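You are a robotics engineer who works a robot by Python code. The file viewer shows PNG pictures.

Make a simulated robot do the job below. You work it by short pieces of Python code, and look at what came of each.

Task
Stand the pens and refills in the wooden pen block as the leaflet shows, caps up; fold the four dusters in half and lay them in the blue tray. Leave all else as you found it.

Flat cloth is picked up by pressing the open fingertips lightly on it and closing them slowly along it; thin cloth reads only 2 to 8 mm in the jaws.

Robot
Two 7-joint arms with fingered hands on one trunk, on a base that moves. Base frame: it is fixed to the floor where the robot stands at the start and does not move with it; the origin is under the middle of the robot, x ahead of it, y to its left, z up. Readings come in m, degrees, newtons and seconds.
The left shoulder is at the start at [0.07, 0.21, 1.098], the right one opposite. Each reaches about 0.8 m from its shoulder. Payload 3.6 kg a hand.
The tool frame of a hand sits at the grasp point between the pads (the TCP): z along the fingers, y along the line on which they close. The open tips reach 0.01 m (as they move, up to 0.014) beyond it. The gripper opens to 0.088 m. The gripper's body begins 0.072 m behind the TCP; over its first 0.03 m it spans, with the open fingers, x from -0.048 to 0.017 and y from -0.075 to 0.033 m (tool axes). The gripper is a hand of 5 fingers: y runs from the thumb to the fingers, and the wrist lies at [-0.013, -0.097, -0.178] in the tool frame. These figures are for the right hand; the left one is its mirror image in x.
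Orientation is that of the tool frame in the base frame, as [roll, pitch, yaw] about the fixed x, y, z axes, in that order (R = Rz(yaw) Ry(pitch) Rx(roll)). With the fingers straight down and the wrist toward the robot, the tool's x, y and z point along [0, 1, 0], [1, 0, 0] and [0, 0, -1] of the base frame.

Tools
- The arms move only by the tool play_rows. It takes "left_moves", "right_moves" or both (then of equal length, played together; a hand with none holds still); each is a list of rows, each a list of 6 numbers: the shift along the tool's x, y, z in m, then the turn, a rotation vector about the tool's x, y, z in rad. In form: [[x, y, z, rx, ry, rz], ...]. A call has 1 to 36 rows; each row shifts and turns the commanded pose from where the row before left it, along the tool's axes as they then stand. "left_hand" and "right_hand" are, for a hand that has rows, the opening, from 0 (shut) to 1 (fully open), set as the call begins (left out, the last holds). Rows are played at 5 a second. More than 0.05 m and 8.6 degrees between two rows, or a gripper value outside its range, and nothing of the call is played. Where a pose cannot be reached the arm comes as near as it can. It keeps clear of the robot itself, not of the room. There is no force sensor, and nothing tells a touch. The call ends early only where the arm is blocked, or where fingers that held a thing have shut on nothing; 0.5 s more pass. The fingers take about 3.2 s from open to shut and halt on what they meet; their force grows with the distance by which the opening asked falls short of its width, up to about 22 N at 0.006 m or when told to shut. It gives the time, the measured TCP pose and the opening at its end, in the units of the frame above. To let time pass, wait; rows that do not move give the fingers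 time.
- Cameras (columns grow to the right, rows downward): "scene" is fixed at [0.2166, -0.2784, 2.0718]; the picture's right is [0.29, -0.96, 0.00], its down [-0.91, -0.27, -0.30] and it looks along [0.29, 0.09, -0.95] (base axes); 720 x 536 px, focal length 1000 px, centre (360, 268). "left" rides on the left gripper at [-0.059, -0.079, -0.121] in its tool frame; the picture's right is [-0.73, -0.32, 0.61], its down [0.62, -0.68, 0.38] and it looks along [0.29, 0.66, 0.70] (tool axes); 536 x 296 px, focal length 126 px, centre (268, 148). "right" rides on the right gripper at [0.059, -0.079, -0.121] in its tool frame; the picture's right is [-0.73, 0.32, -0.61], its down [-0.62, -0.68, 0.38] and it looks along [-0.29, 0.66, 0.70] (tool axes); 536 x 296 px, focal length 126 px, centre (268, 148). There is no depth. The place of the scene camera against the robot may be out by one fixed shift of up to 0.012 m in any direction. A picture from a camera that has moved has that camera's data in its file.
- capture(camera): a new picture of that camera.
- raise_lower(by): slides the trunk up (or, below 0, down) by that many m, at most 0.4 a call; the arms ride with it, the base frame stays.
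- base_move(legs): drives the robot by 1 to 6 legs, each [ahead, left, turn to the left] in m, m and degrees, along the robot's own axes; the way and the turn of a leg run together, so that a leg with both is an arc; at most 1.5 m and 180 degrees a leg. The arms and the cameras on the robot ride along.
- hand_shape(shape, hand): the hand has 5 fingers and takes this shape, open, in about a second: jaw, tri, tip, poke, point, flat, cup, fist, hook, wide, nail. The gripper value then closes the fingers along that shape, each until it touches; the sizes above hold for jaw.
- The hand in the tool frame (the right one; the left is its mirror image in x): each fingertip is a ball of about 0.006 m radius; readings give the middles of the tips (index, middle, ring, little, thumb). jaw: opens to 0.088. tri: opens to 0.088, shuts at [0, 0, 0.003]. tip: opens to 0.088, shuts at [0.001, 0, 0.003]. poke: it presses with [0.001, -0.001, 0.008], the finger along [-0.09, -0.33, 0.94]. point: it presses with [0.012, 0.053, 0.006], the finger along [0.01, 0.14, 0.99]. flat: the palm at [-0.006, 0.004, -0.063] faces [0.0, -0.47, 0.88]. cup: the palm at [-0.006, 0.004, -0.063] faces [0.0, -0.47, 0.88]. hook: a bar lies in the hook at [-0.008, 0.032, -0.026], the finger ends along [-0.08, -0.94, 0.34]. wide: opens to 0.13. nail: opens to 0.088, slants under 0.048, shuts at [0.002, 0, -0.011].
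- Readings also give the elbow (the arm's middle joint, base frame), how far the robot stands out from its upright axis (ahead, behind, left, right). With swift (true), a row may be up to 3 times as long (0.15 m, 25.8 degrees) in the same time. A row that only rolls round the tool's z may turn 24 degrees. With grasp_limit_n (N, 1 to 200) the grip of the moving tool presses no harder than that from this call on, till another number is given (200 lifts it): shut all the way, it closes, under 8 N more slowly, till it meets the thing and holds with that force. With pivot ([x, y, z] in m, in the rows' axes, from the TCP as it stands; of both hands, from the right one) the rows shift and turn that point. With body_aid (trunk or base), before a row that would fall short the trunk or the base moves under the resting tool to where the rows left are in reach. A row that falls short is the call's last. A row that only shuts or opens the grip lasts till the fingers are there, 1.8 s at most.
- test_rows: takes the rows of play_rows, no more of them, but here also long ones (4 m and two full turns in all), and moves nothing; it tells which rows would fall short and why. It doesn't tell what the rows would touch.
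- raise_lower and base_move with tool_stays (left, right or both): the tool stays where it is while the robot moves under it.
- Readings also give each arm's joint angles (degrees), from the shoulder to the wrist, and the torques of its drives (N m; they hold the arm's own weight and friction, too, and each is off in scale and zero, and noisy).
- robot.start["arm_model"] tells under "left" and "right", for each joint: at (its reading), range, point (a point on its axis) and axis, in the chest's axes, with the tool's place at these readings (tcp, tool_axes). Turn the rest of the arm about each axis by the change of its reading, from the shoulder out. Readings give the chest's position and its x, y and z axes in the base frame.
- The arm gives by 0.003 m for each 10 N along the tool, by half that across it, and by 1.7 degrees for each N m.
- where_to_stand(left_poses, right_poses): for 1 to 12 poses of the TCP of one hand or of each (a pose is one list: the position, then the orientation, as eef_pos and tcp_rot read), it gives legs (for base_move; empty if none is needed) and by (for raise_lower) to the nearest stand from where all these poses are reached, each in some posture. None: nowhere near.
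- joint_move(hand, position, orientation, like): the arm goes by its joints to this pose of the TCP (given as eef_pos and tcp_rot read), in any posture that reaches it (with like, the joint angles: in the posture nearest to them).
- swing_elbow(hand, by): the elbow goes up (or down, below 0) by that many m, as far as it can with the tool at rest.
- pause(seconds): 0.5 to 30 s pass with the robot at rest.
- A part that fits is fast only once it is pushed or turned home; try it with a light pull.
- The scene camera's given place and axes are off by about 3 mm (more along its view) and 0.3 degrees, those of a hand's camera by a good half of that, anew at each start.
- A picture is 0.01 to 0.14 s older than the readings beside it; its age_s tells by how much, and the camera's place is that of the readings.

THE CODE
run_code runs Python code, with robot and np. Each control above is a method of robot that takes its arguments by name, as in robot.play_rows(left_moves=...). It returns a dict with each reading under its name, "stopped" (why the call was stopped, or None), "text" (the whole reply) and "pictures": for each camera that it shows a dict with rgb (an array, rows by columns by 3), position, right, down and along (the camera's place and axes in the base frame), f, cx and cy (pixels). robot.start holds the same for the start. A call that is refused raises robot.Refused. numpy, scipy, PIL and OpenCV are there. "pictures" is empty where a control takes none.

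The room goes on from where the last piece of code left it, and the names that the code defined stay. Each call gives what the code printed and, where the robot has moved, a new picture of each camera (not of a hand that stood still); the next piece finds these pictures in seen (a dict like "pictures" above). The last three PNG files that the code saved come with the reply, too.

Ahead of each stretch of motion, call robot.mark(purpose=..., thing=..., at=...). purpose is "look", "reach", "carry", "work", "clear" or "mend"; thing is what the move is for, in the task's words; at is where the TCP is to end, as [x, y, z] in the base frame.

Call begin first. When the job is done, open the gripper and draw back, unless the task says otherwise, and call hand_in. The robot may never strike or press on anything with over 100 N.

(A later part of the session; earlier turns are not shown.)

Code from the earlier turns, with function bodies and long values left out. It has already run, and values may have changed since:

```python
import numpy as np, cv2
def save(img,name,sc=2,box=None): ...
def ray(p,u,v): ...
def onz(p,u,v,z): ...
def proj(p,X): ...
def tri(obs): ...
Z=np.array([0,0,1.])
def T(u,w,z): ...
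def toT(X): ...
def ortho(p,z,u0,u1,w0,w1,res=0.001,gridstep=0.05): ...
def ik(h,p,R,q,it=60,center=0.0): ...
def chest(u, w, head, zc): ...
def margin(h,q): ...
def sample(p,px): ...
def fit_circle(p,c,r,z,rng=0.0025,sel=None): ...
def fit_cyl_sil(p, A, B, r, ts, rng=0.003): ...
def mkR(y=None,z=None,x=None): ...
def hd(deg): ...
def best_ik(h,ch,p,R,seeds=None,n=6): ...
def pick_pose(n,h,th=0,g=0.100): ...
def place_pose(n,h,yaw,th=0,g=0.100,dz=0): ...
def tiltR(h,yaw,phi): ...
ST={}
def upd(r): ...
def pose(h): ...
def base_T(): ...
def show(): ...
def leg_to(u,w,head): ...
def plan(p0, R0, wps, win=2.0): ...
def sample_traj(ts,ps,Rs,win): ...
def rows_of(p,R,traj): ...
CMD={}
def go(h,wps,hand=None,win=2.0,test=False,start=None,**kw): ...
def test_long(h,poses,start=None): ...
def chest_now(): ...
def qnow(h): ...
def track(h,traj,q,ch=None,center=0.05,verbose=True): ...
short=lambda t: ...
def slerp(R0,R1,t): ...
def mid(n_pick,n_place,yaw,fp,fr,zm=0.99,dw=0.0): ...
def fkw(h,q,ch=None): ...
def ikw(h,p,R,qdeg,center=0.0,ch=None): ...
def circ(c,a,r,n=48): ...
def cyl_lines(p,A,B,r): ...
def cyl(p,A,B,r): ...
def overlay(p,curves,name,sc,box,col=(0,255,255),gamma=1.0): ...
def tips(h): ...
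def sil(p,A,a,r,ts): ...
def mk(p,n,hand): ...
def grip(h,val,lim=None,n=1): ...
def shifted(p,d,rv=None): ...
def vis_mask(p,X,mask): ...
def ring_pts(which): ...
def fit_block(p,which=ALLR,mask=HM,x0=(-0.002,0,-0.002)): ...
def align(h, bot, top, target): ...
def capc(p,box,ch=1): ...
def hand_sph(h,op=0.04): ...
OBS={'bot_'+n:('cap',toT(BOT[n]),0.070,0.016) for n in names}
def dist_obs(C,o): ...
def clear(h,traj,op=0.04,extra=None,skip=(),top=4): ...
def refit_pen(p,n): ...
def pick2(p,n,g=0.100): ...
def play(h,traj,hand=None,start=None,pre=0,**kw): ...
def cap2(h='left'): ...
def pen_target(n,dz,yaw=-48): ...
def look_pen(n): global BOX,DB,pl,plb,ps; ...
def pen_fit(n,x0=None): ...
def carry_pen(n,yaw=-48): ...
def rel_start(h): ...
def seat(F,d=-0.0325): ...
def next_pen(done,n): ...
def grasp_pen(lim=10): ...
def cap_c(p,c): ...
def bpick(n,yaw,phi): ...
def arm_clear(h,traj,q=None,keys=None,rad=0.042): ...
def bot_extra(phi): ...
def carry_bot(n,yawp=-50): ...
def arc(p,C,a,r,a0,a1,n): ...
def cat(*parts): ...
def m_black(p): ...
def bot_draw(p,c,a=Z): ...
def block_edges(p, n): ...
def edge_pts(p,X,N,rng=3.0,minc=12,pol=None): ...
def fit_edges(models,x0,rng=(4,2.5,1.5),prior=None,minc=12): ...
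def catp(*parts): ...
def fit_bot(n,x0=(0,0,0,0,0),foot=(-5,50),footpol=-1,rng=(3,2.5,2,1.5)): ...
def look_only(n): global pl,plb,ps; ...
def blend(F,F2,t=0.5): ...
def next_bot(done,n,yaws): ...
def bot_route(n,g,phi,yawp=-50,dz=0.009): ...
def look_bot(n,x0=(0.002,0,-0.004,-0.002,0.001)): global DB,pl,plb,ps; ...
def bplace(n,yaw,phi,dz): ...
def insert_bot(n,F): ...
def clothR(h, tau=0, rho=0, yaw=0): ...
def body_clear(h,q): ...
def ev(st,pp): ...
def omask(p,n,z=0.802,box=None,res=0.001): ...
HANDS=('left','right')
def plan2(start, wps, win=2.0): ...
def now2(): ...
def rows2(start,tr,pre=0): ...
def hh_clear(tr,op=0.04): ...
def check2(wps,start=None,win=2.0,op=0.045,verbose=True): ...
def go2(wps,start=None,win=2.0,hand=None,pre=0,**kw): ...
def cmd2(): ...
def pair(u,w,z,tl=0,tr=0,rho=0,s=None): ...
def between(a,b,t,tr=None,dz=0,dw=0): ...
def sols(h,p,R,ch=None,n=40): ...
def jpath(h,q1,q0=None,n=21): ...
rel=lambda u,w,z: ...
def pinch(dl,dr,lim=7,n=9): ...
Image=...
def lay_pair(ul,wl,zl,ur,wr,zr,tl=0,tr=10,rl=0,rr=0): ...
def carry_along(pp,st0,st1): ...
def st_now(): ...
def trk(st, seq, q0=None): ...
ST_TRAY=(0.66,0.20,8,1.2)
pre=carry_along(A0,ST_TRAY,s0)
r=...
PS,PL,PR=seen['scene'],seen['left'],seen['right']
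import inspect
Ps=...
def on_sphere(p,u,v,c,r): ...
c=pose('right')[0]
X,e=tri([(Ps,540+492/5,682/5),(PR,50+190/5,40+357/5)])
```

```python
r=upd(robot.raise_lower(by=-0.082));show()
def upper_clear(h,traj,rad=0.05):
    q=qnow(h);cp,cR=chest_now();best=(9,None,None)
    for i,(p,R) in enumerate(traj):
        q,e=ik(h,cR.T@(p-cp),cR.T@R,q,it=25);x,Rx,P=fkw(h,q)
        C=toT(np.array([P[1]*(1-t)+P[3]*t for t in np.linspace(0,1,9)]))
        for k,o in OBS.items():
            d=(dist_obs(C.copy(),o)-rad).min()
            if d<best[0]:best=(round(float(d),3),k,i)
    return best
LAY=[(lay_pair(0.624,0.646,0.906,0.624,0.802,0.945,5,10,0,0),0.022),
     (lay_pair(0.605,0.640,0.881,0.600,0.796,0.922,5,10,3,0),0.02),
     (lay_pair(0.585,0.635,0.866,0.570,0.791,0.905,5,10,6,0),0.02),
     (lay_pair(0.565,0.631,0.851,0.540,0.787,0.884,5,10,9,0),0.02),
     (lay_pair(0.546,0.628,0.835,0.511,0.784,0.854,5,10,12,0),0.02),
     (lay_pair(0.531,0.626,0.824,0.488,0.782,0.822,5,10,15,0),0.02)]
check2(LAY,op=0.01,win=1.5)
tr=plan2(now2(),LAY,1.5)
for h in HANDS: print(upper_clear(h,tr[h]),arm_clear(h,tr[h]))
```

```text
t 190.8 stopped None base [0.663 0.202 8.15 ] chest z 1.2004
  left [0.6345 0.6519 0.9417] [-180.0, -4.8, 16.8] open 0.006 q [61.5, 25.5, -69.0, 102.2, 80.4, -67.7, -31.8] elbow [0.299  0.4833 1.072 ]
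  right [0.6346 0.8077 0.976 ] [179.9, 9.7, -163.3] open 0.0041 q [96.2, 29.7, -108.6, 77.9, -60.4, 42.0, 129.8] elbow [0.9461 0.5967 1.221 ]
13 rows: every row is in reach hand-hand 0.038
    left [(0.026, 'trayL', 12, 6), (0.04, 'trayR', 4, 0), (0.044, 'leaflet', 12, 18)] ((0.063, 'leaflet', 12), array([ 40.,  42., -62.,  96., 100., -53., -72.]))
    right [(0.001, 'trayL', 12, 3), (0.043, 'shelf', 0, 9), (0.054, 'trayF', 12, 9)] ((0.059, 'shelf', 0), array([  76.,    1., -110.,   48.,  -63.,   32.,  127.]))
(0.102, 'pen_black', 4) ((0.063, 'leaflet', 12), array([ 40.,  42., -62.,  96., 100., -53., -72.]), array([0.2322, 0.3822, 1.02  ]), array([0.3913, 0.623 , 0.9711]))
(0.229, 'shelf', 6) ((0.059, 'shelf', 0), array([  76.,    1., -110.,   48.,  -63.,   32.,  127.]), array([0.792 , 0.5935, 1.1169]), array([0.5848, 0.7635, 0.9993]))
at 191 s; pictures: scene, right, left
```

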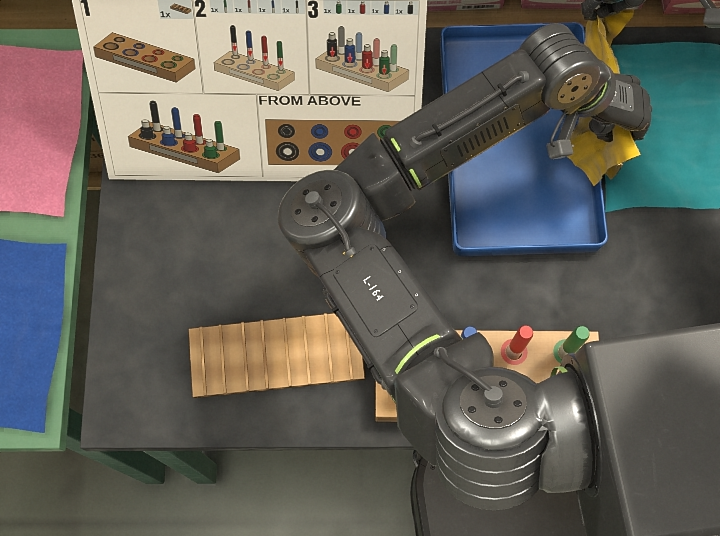

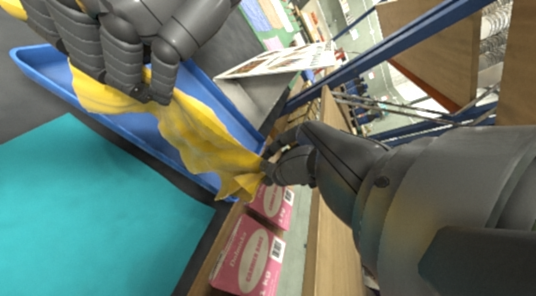

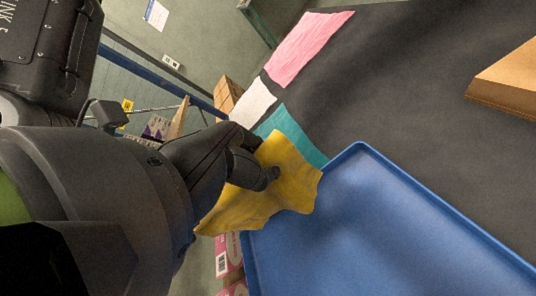

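```python
LAY=[(lay_pair(0.626,0.646,0.906,0.626,0.802,0.945,5,10,0,0),0.022),
     (lay_pair(0.609,0.640,0.881,0.604,0.796,0.922,5,10,2,0),0.02),
     (lay_pair(0.590,0.635,0.866,0.575,0.791,0.905,5,10,4,0),0.02),
     (lay_pair(0.571,0.631,0.851,0.546,0.787,0.884,5,10,6,0),0.02),
     (lay_pair(0.553,0.628,0.836,0.518,0.784,0.855,5,10,8,0),0.02),
     (lay_pair(0.538,0.626,0.825,0.496,0.782,0.826,5,10,10,0),0.02)]
if check2(LAY,op=0.01,win=1.5): r=go2(LAY,win=1.5)
```

```text
13 rows: every row is in reach hand-hand 0.04
    left [(0.037, 'trayL', 12, 6), (0.037, 'trayR', 4, 0), (0.055, 'leaflet', 12, 18)] ((0.07, 'leaflet', 12), array([ 43.,  41., -66.,  98.,  93., -53., -64.]))
    right [(0.01, 'trayL', 12, 3), (0.043, 'shelf', 0, 9), (0.056, 'trayF', 12, 9)] ((0.059, 'shelf', 0), array([  77.,    3., -110.,   51.,  -64.,   31.,  128.]))
13 rows; stopped None t 194.6
    left [0.5376 0.625  0.824 ] err [-0.4 -1.  -1. ] 0.29 open 0.006 q [41.8, 41.5, -64.9, 98.6, 92.2, -53.3, -63.3] tq [10.52, 2.16, 5.19, 4.59, 0.44, 0.11, 0.0]
    right [0.4946 0.7818 0.8254] err [-1.4 -0.2 -0.6] 0.11 open 0.0041 q [77.4, 2.7, -110.8, 51.3, -64.2, 30.7, 129.2] tq [15.46, 0.1, 3.99, -0.42, -0.03, -0.67, 0.0]
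at 195 s; pictures: scene, right, left
```

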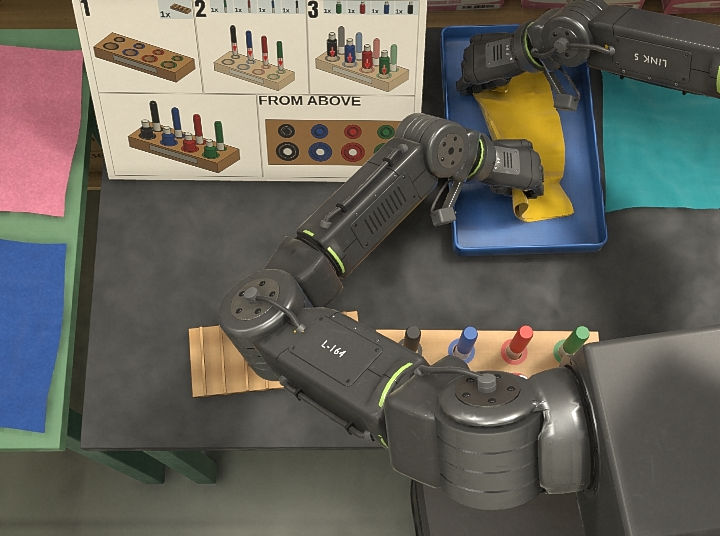

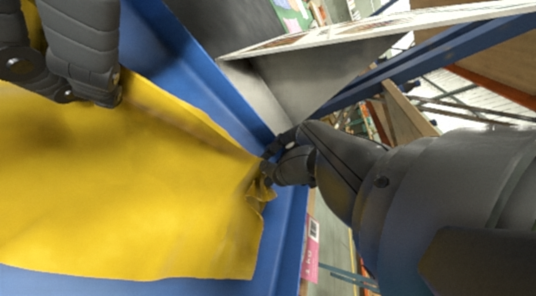

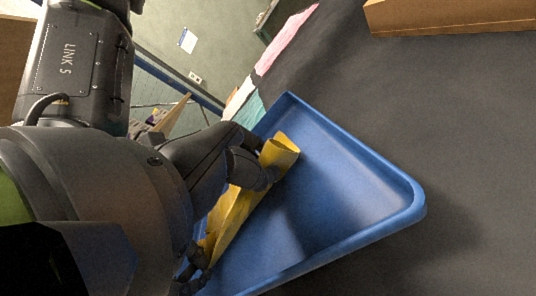

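```python
PS,PL,PR=seen['scene'],seen['left'],seen['right']
DS=T(-0.001,0.003,-0.002)
Image.fromarray(ortho(shifted(PS,DS),0.81,0.42,0.68,0.53,0.90,res=0.0004)).save('/tmp/a.png')
save(PL['rgb'],'/tmp/b.png',6,(170,100,350,280));Image.fromarray(ortho(PR,0.81,0.42,0.68,0.53,0.90,res=0.0004)).save('/tmp/c.png')
```

```text
at 195 s; pictures: a.png, b.png, c.png
```

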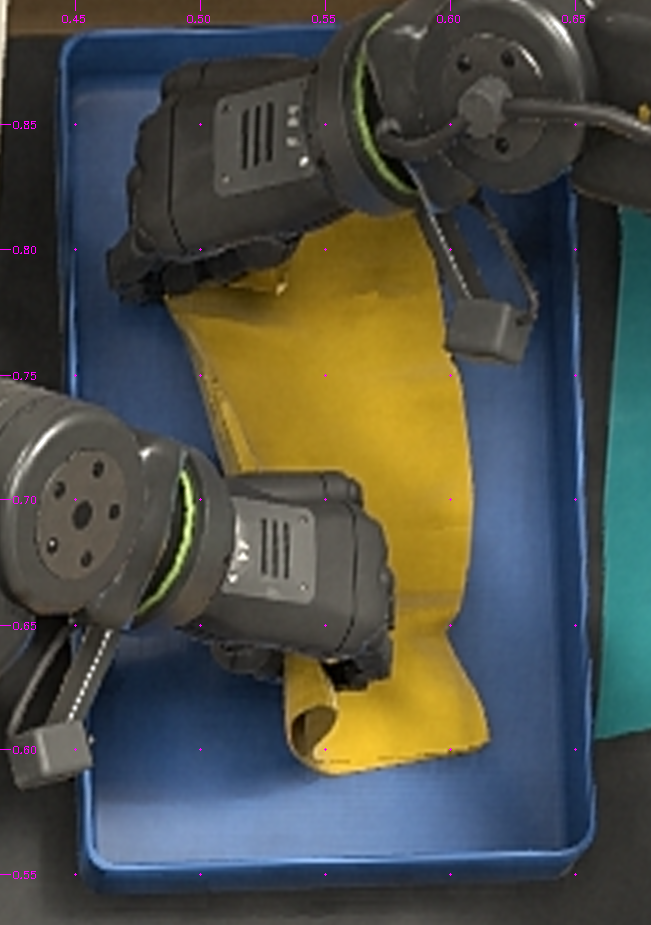

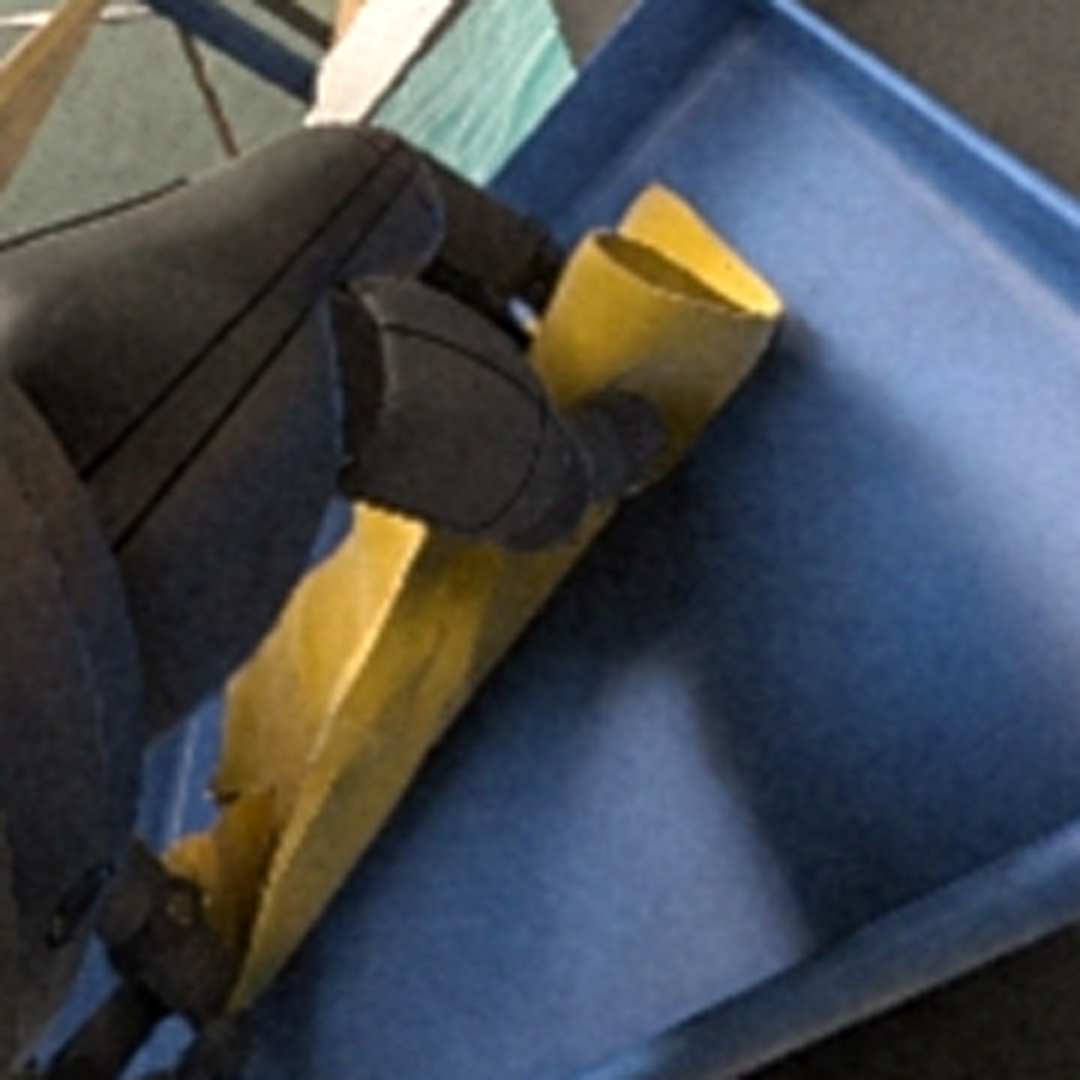

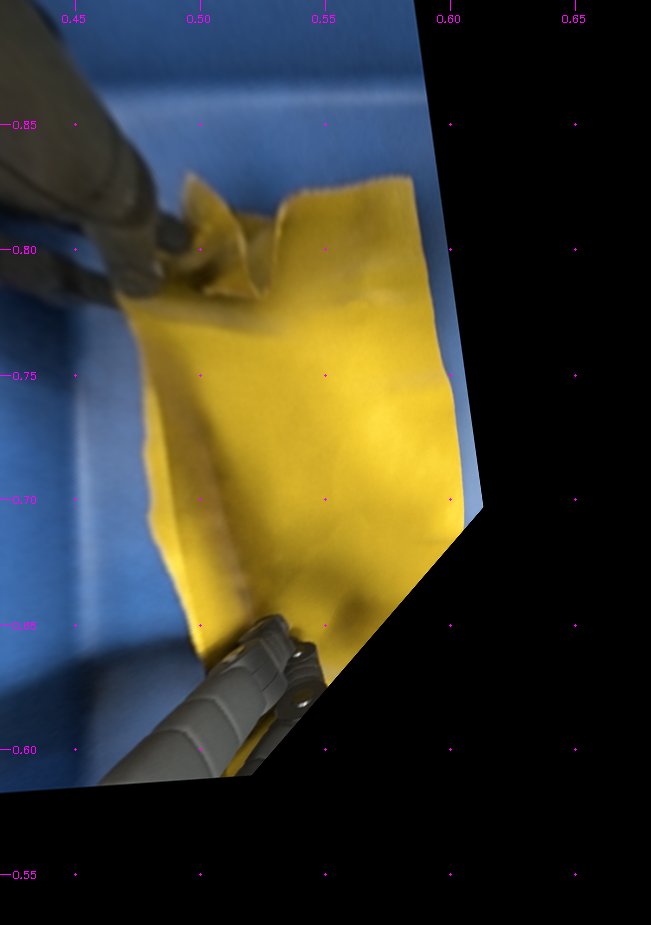

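```python
import inspect;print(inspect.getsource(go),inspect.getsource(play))
def L(u,w,z,tau=5,rho=0): return (T(u,w,z),clothR('left',tau,rho))
def Rt(u,w,z,tau=10,rho=0): return (T(u,w,z),clothR('right',tau,rho))
wp=[(*L(0.510,0.626,0.826,5,8),0.010),(*L(0.497,0.626,0.839,5,5),0.014),(*L(0.490,0.626,0.862,5,2),0.02),(*L(0.50,0.626,0.895,5,0),0.025)]
tj=plan(CMD['left'],wp,1.5) if False else None
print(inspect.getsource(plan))
```

```text
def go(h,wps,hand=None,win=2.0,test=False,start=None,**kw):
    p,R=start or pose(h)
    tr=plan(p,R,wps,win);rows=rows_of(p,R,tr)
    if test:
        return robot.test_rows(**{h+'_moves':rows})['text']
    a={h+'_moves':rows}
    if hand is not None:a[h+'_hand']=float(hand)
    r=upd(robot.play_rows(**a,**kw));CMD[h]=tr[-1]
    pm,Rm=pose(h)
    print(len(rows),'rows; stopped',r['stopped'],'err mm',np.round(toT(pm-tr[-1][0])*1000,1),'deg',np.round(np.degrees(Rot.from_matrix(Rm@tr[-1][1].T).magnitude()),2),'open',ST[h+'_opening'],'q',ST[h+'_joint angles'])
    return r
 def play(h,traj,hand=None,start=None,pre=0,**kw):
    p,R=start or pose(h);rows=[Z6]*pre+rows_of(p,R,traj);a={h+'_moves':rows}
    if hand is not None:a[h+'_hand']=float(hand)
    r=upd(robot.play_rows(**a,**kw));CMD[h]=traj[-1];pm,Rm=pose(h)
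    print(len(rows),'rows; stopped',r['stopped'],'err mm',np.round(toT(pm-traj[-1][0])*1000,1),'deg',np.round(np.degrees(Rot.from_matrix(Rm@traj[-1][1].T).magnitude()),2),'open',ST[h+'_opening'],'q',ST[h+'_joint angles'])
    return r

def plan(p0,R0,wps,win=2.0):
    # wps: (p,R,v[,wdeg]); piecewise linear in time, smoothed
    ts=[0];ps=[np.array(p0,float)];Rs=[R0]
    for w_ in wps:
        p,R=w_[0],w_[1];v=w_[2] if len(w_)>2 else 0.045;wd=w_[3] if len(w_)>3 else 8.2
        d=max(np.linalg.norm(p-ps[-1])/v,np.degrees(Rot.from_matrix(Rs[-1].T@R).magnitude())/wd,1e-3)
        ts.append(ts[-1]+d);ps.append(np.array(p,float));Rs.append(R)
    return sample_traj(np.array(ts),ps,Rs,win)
at 195 s; pictures: none, as the robot has not moved
```

```python
tj=plan(*CMD['left'],wp,1.5)
c=clear('left',tj,0.03,skip=('table',));print(c,arm_clear('left',tj),upper_clear('left',tj));t=robot.test_rows(left_moves=rows_of(*CMD['left'],tj))['text'];print(t[:200])
if c[0][0]>0.004 and t.startswith('every'):
    robot.mark(purpose='work',thing='lay the fold of the yellow duster flat',at=[float(x) for x in tj[-1][0]])
    r=play('left',tj,hand=0.03/0.088,start=CMD['left'],pre=3)
```

```text
[(0.009, 'trayL', 4, 5), (0.048, 'leaflet', 3, 18), (0.057, 'trayN', 2, 3), (0.067, 'trayR', 0, 3)] ((0.07, 'leaflet', 0), array([ 52.,  46., -65., 107.,  89., -64., -50.]), array([0.2111, 0.402 , 1.0673]), array([0.4031, 0.623 , 1.0732])) (0.115, 'pen_black', 0)
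every row is in reach
left fingertips at the last pose, as now bent (base frame): [[0.74, -0.311, 0.891], [0.752, -0.299, 0.892], [0.765, -0.296, 0.896], [0.777, -0.293, 0.907], [0.74, -0.298, 0.895]]
12 rows; stopped None err mm [-0.2 -1.9 -1.5] deg 0.23 open 0.0301 q [51.8, 47.2, -65.2, 108.4, 88.3, -63.7, -50.0]
at 198 s; pictures: scene, left
```

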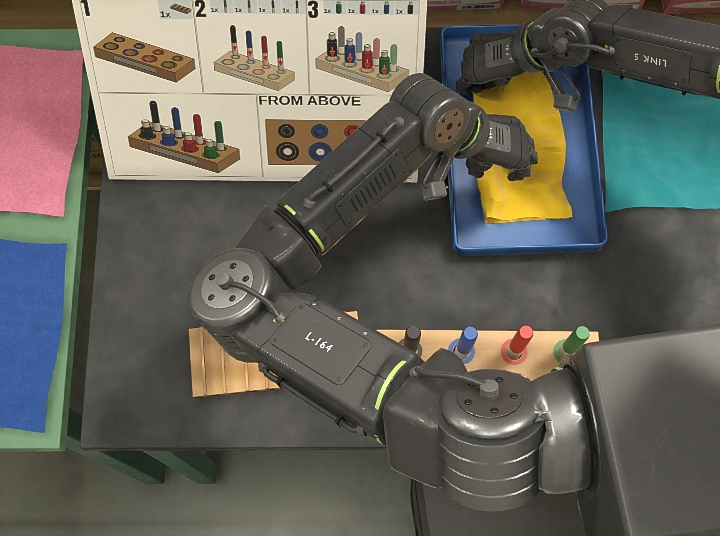

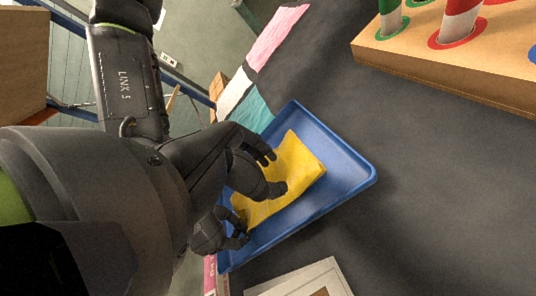

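```python
robot.mark(purpose='clear',thing='yellow duster',at=[float(x) for x in T(0.53,0.79,0.895)])
tj=plan(*CMD['right'],[(*Rt(0.500,0.785,0.85),0.014),(*Rt(0.53,0.79,0.895),0.03)],1.5)
print(clear('right',tj,0.022,skip=('table',)))
r=play('right',tj,hand=0.022/0.088,start=CMD['right'],pre=3)
def look3(z=0.81,box=(0.42,0.68,0.53,0.90),res=0.0005,cams=('scene','left','right'),name='/tmp/a.png'):
    ims=[]
    for c in cams:
        p=robot.capture(camera=c)['pictures'][c];globals()['P'+c[0].upper()]=p
        ims.append(ortho(shifted(p,DS) if c=='scene' else p,z,*box,res=res))
    Image.fromarray(np.hstack(ims)).save(name)
look3()
```

```text
[(0.009, 'trayL', 0, 3), (0.058, 'trayF', 0, 9), (0.06, 'shelf', 5, 9), (0.066, 'leaflet', 2, 10)]
9 rows; stopped None err mm [-0.1 -0.2 -0.5] deg 0.11 open 0.0226 q [87.4, 11.9, -111.9, 65.5, -64.6, 32.7, 135.3]
at 202 s; pictures: scene, right, a.png
```

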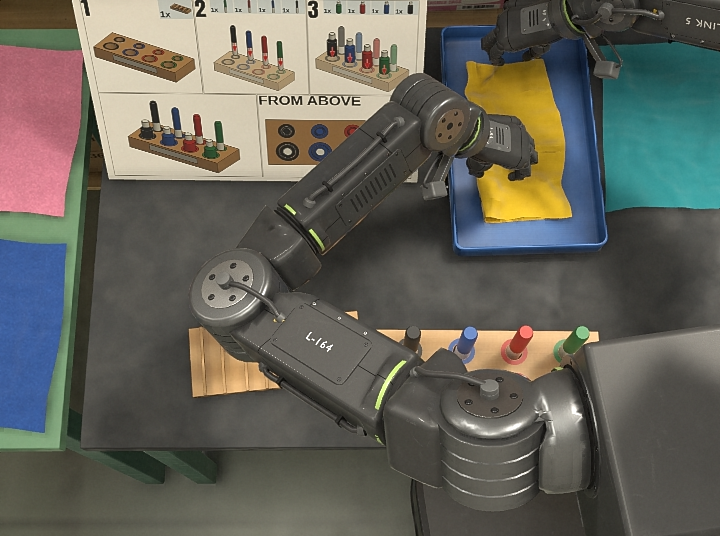

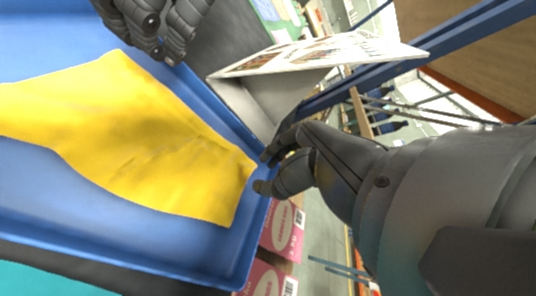

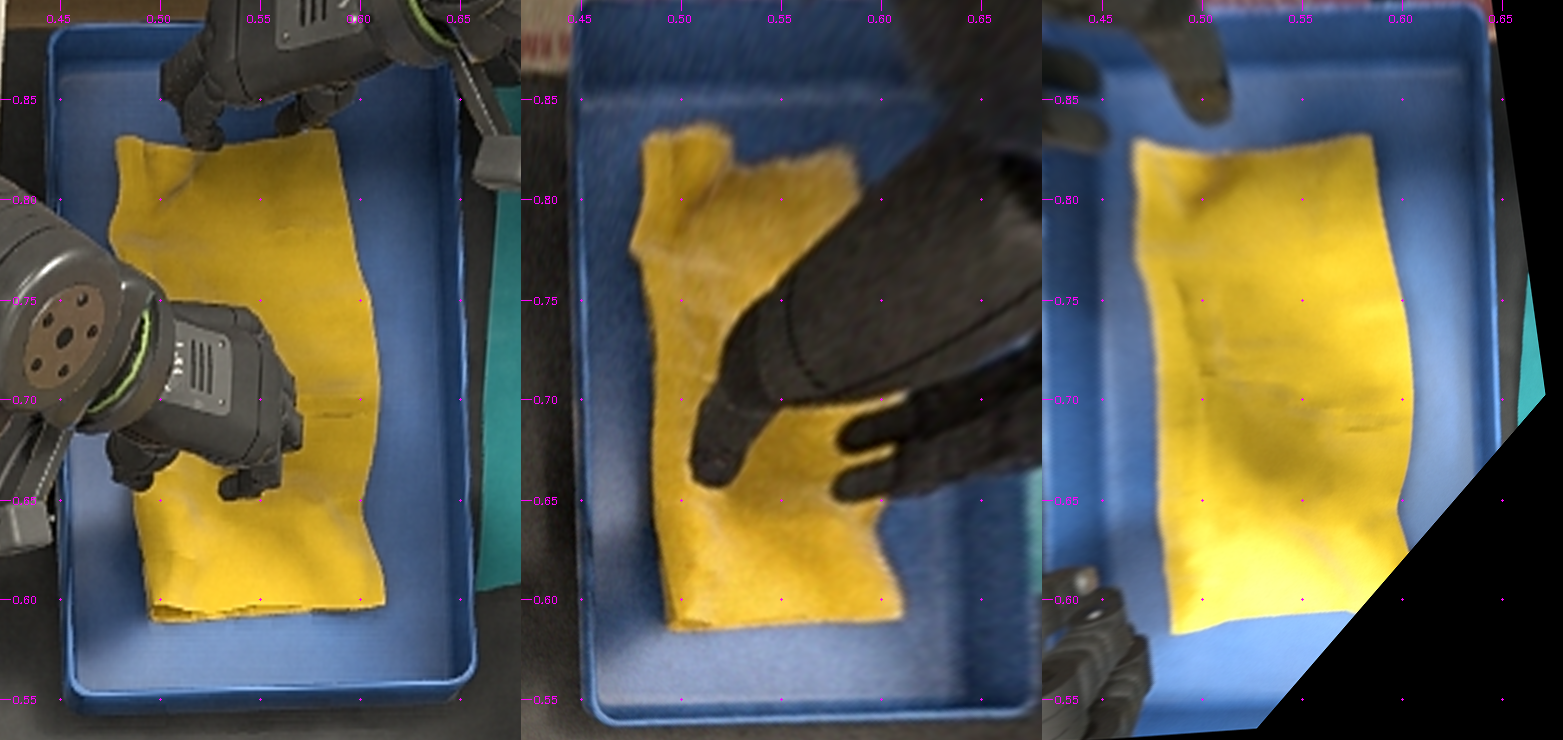

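```python
save(PS['rgb'],'/tmp/b.png',8,(460,170,600,250))
def duo(u,wl,wr,z,tl=3,tr=10,rl=0,rr=0,ur=None,zr=None): return {'left':L(u,wl,z,tl,rl),'right':Rt(u if ur is None else ur,wr,z if zr is None else zr,tr,rr)}
H=duo(0.791,0.650,0.817,0.85)
wps=[(duo(0.72,0.645,0.81,0.885,ur=0.725),0.045),(H,0.035)]
ok=check2(wps,start=cmd2(),op=0.088)
ok2=check2(wps+[(duo(0.791,0.650,0.817,0.8085),0.02)],start=cmd2(),op=0.074)
if ok and ok2:
    robot.mark(purpose='reach',thing='teal duster',at=[float(x) for x in T(0.791,0.65,0.8085)])
    upd(robot.hand_shape(shape='jaw',hand='right'));print(ST['right_opening'],toT(pose('right')[0]))
```

```text
10 rows: every row is in reach hand-hand 0.063
    left [(0.039, 'trayR', 5, 2), (0.049, 'trayL', 0, 2), (0.067, 'leaflet', 0, 2)] ((0.088, 'pen_blue', 9), array([ 56.,  -2., -78.,  74.,  69., -58., -31.]))
    right [(0.033, 'shelf', 9, 9), (0.038, 'trayR', 5, 0), (0.056, 'trayL', 0, 0)] ((0.05, 'shelf', 9), array([  77.,   44., -102.,   69.,  -54.,   43.,   99.]))
12 rows: every row is in reach hand-hand 0.063
    left [(0.039, 'trayR', 5, 2), (0.049, 'trayL', 0, 2), (0.071, 'leaflet', 0, 2)] ((0.07, 'pen_blue', 11), array([ 52.,  -3., -79.,  69.,  69., -54., -36.]))
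    right [(0.033, 'shelf', 9, 9), (0.04, 'trayR', 5, 0), (0.059, 'trayL', 0, 0)] ((0.049, 'shelf', 9), array([  71.,   41., -100.,   63.,  -52.,   42.,   93.]))
0.0858 [0.5299 0.7899 0.8946]
at 203 s; pictures: scene, right, b.png
```

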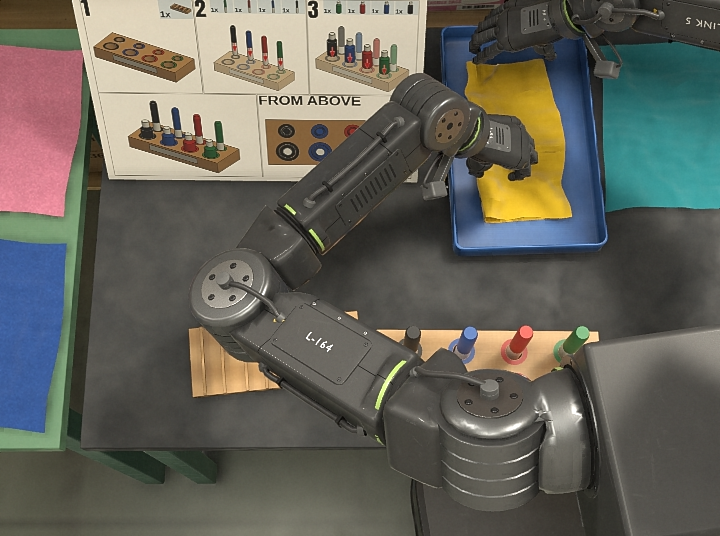

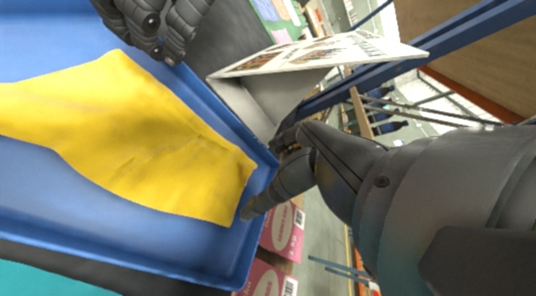

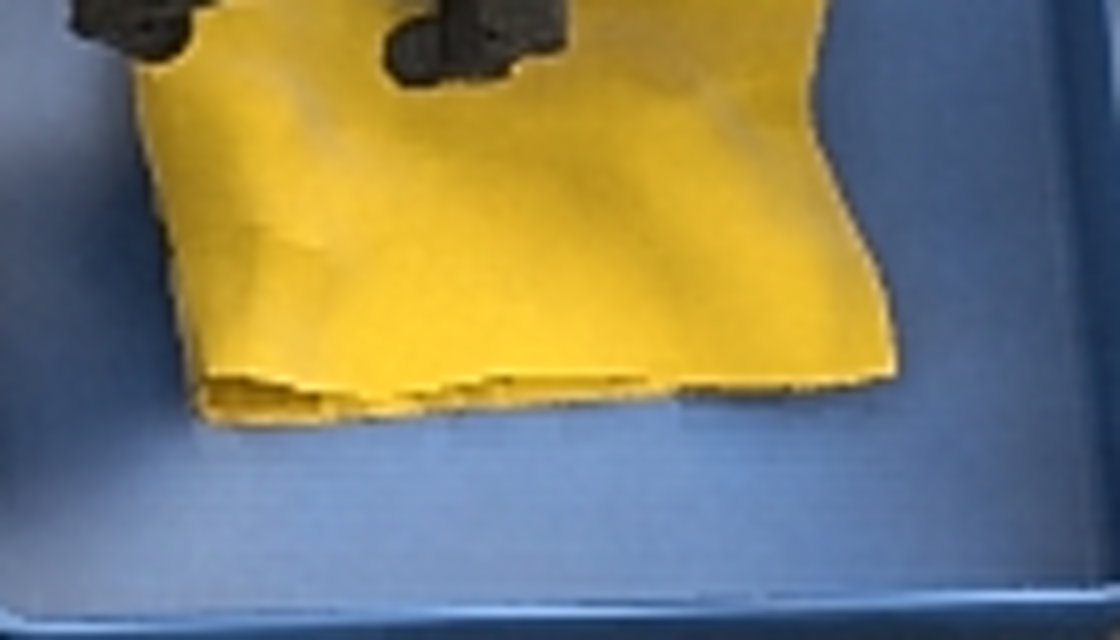

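```python
OPN=0.074/0.088
M=duo(0.705,0.645,0.805,0.88,ur=0.705)
if check2([(M,0.045)],start=cmd2(),op=0.088): r=go2([(M,0.045)],start=cmd2(),hand=OPN)
look3()
def rect_view(p,target,up=Z,f=700,size=(900,600)):
    # virtual pinhole view from the same camera centre, aimed at target
    a=target-p['position'];a/=np.linalg.norm(a);r_=np.cross(a,up);r_/=np.linalg.norm(r_);d_=np.cross(a,r_)
    xx,yy=np.meshgrid(np.arange(size[0])-size[0]/2,np.arange(size[1])-size[1]/2)
    X=p['position']+a+xx[...,None]/f*r_+yy[...,None]/f*d_
    px=proj(p,X)-0.5;px[(X-p['position'])@p['along']<0.05]=-100
    return cv2.remap(p['rgb'],px[...,0].astype(np.float32),px[...,1].astype(np.float32),cv2.INTER_CUBIC)
Image.fromarray(rect_view(PR,T(0.57,0.71,0.81))).save('/tmp/b.png')
Image.fromarray(ortho(PL,0.802,0.62,0.96,0.57,0.90,res=0.0005)).save('/tmp/c.png')
```

```text
7 rows: every row is in reach hand-hand 0.06
    left [(0.034, 'trayR', 6, 2), (0.048, 'trayL', 0, 2), (0.067, 'leaflet', 0, 2)] ((0.089, 'pen_black', 6), array([ 57.,  13., -74.,  91.,  73., -63., -31.]))
    right [(0.033, 'trayR', 6, 0), (0.045, 'shelf', 6, 9), (0.055, 'trayL', 0, 0)] ((0.062, 'shelf', 6), array([  84.,   37., -107.,   76.,  -60.,   38.,  115.]))
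7 rows; stopped None t 205.6
    left [0.7044 0.6436 0.8788] err [-0.6 -1.4 -1.2] 0.15 open 0.0736 q [56.7, 14.2, -74.3, 92.4, 72.9, -62.7, -30.4] tq [12.14, -0.74, 5.97, 4.05, 0.19, 0.44, -0.09]
    right [0.7044 0.8048 0.8801] err [-0.6 -0.2  0.1] 0.23 open 0.0745 q [84.6, 37.5, -108.0, 77.4, -60.9, 37.0, 116.9] tq [14.35, 0.15, 4.89, 0.13, 0.13, -0.35, 0.08]
at 206 s; pictures: scene, right, left, a.png, b.png, c.png
```

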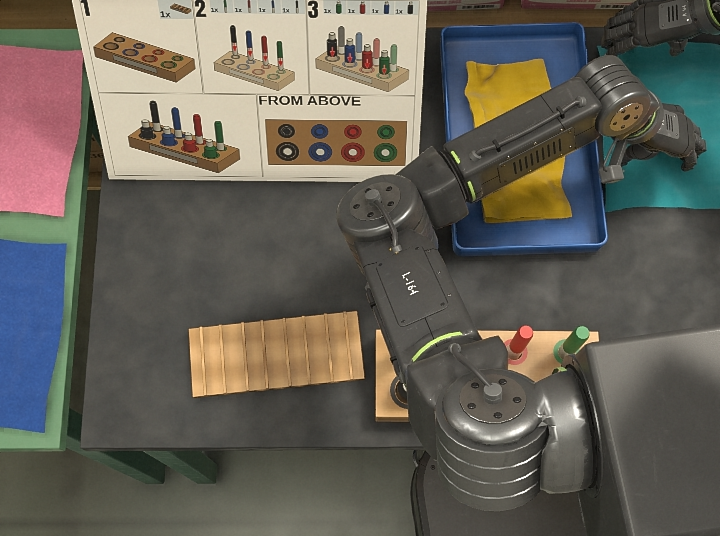

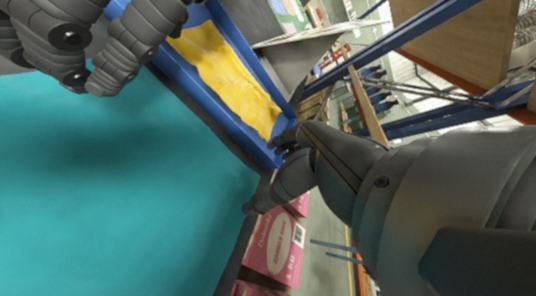

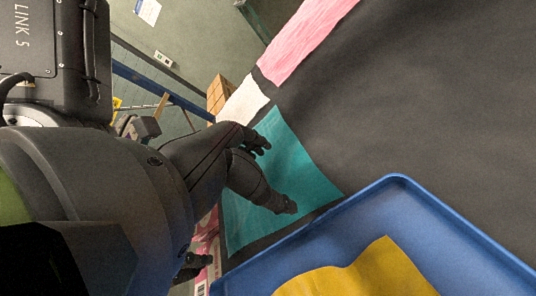

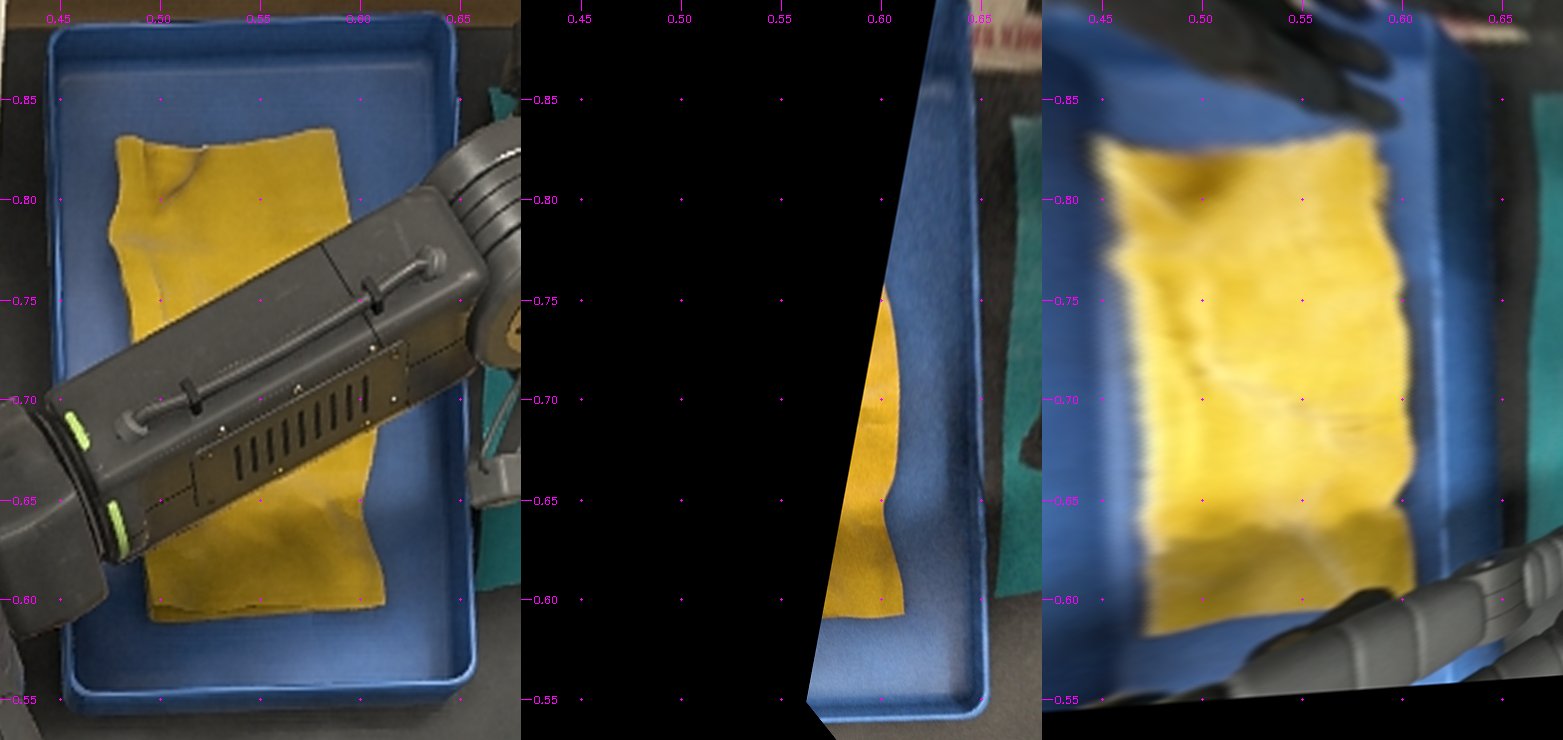

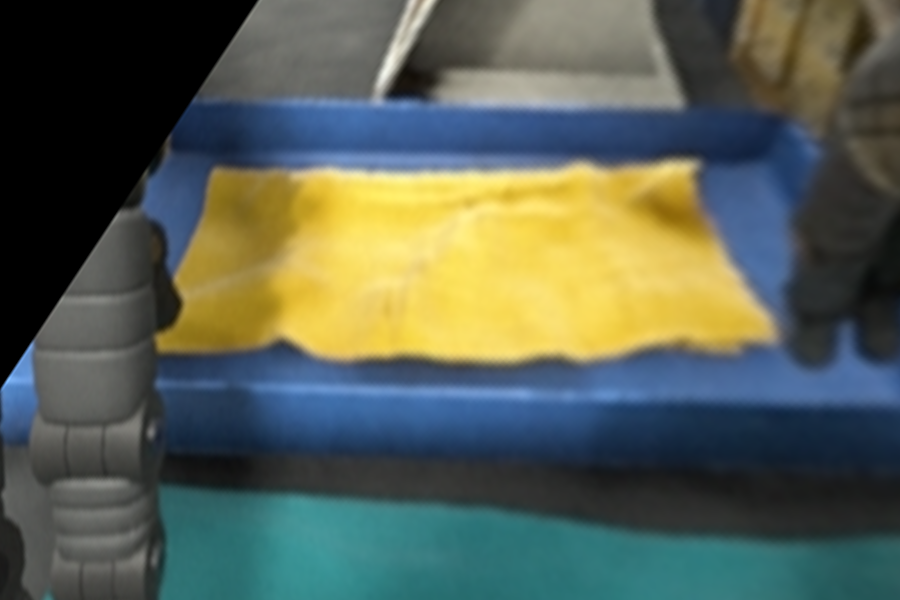

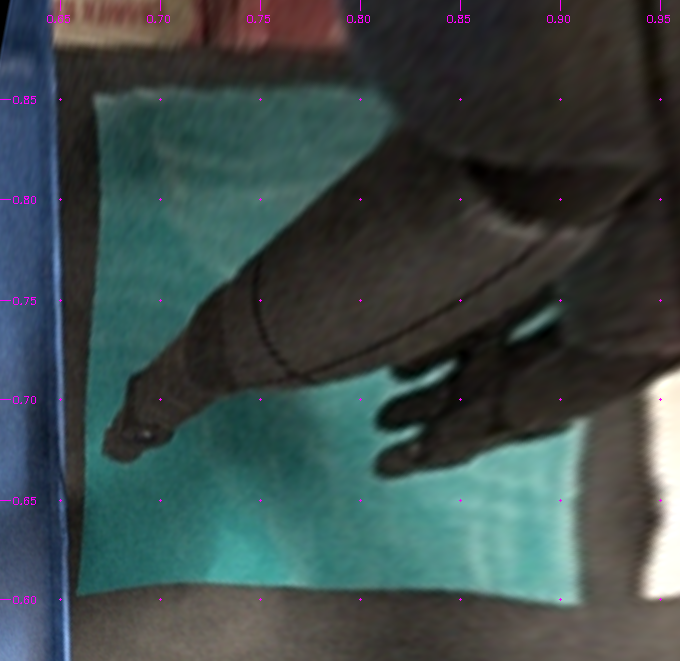

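```python
H=duo(0.789,0.650,0.817,0.845,ur=0.793)
wps=[(duo(0.755,0.648,0.812,0.872,ur=0.757),0.04),(H,0.03)]
if check2(wps,start=cmd2(),op=0.074): r=go2(wps,start=cmd2())
look3(0.802,(0.63,0.96,0.57,0.90),0.0006)
```

```text
5 rows: every row is in reach hand-hand 0.06
    left [(0.037, 'trayR', 0, 2), (0.094, 'trayN', 0, 2), (0.157, 'pen_green', 0, 21)] ((0.086, 'pen_blue', 4), array([ 55.,  -1., -78.,  75.,  69., -58., -32.]))
    right [(0.033, 'shelf', 4, 9), (0.036, 'trayR', 0, 0), (0.065, 'trayF', 0, 1)] ((0.05, 'shelf', 4), array([  77.,   44., -102.,   69.,  -54.,   43.,   98.]))
5 rows; stopped None t 207.2
    left [0.7891 0.6482 0.8437] err [ 0.1 -1.8 -1.3] 0.2 open 0.0736 q [55.0, -1.0, -77.5, 75.8, 68.4, -58.3, -31.4] tq [11.87, -3.26, 5.37, 4.44, 0.09, 0.51, -0.05]
    right [0.7927 0.8165 0.8446] err [-0.3 -0.5 -0.4] 0.26 open 0.0745 q [76.9, 44.5, -102.2, 70.2, -54.6, 42.5, 99.2] tq [13.32, 1.77, 4.48, 0.3, 0.24, -0.17, 0.07]
at 207 s; pictures: scene, right, left, a.png
```

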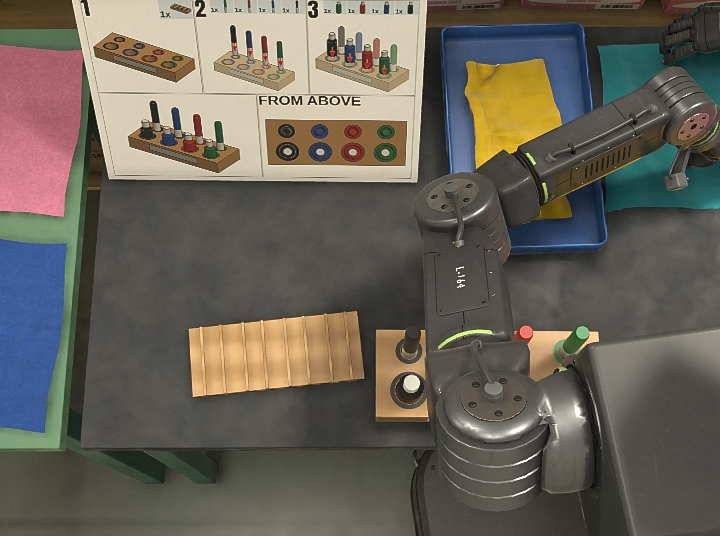

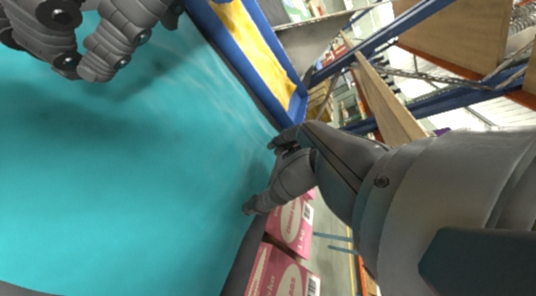

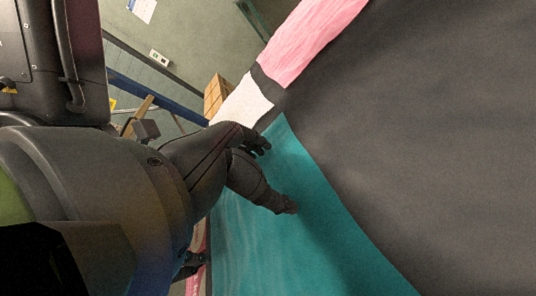

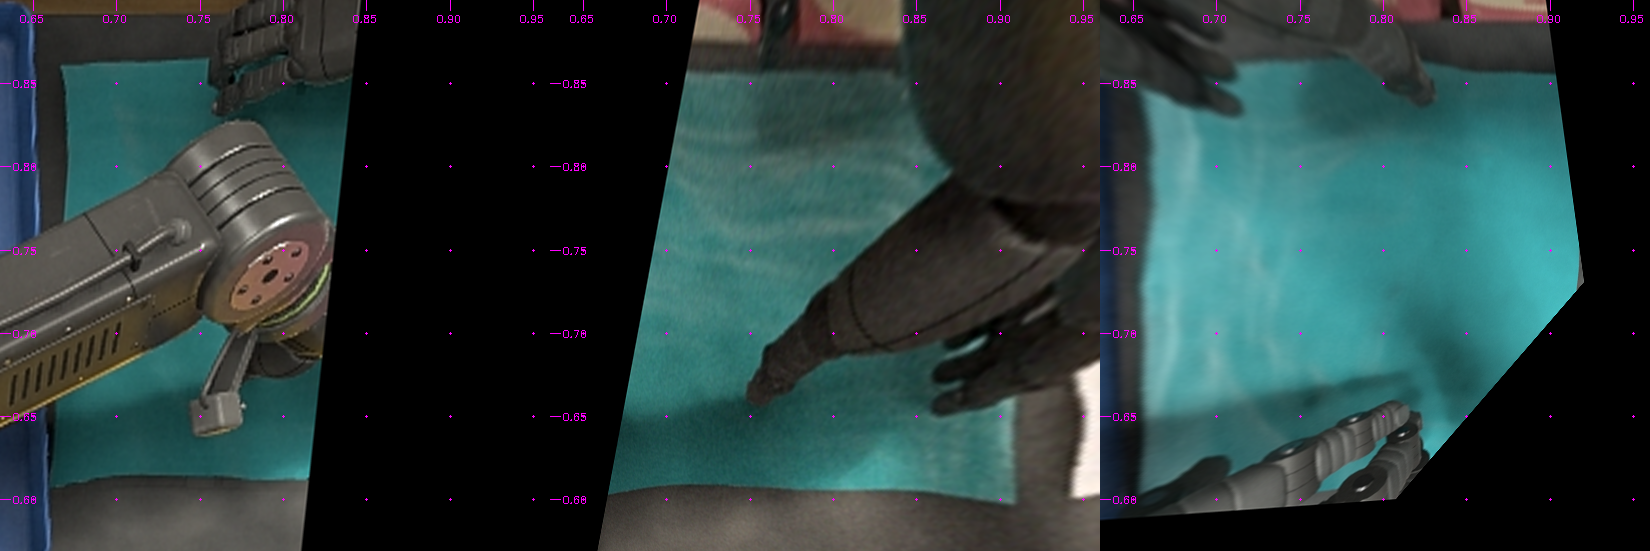

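```python
P0=duo(0.787,0.650,0.817,0.8085,ur=0.794)
wps=[(duo(0.787,0.650,0.817,0.818,ur=0.794),0.018),(P0,0.006)]
if check2(wps,start=cmd2(),op=0.074,win=1.5): r=go2(wps,start=cmd2(),win=1.5)
for h in HANDS: print(ST[h+'_fingertips'])
```

```text
5 rows: every row is in reach hand-hand 0.066
    left [(0.075, 'trayR', 3, 5), (0.09, 'trayN', 4, 21), (0.165, 'block', 4, 21)] ((0.069, 'pen_blue', 4), array([ 52.,  -2., -79.,  70.,  69., -55., -36.]))
    right [(0.033, 'shelf', 0, 9), (0.078, 'trayR', 2, 3), (0.091, 'trayF', 3, 4)] ((0.049, 'shelf', 0), array([  72.,   41., -100.,   63.,  -52.,   42.,   93.]))
5 rows; stopped None t 208.7
    left [0.7871 0.6476 0.8093] err [ 0.1 -2.4  0.8] 0.26 open 0.0735 q [54.8, -1.2, -82.5, 71.3, 71.5, -52.0, -34.5] tq [11.67, -1.82, 4.15, 2.86, -0.05, 0.21, -0.1]
    right [0.7935 0.8162 0.8101] err [-0.5 -0.8  1.6] 0.38 open 0.0745 q [71.9, 42.0, -100.5, 64.8, -52.8, 41.4, 94.1] tq [11.12, 2.33, 3.27, 0.76, 0.07, 0.2, -0.01]
[[-0.0051, 0.0426, 0.0033], [0.0088, 0.0424, 0.003], [0.0228, 0.0431, -0.0001], [0.0359, 0.0436, -0.0136], [-0.0008, -0.0439, 0.0029]]
[[0.0047, 0.0425, 0.0029], [-0.0092, 0.0427, 0.003], [-0.0228, 0.0429, 0.0004], [-0.0369, 0.0421, -0.0124], [-0.0009, -0.0439, 0.0034]]
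at 209 s; pictures: scene, right, left
```

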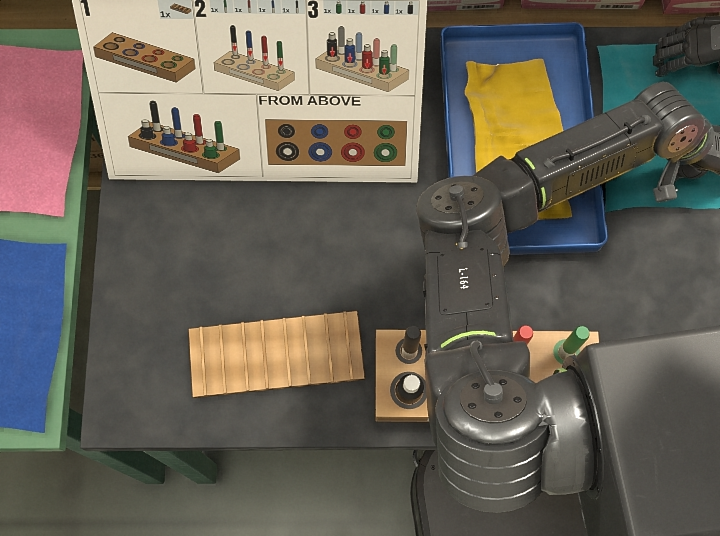

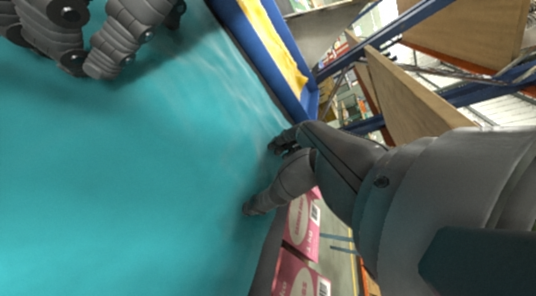

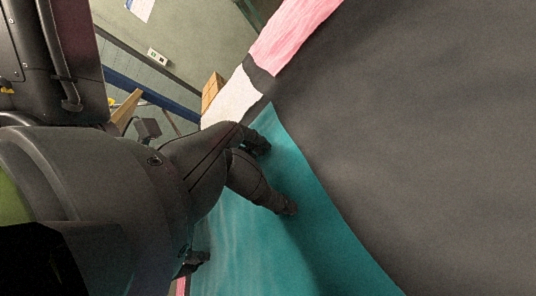

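```python
robot.mark(purpose='work',thing='pinch the teal duster along its middle line',at=[float(x) for x in CMD['left'][0]])
pinch(0,0,lim=12,n=12)
```

```text
stopped None t 215.3
    left [0.7876 0.6479 0.8106] open 0.0 [[-0.007, -0.0037, 0.0015], [0.0111, 0.0008, 0.0029], [0.0034, -0.0095, 0.0025]] [10.19, -0.64, 3.26, 2.12, -0.19, -0.55, -0.09]
    right [0.7919 0.8158 0.8108] open 0.0073 [[0.0047, 0.0204, 0.0023], [-0.0093, -0.0066, 0.001], [0.0015, 0.0052, -0.0031]] [10.91, 4.35, 2.09, -1.29, -0.67, -0.04, -0.07]
at 215 s; pictures: scene, right, left
```

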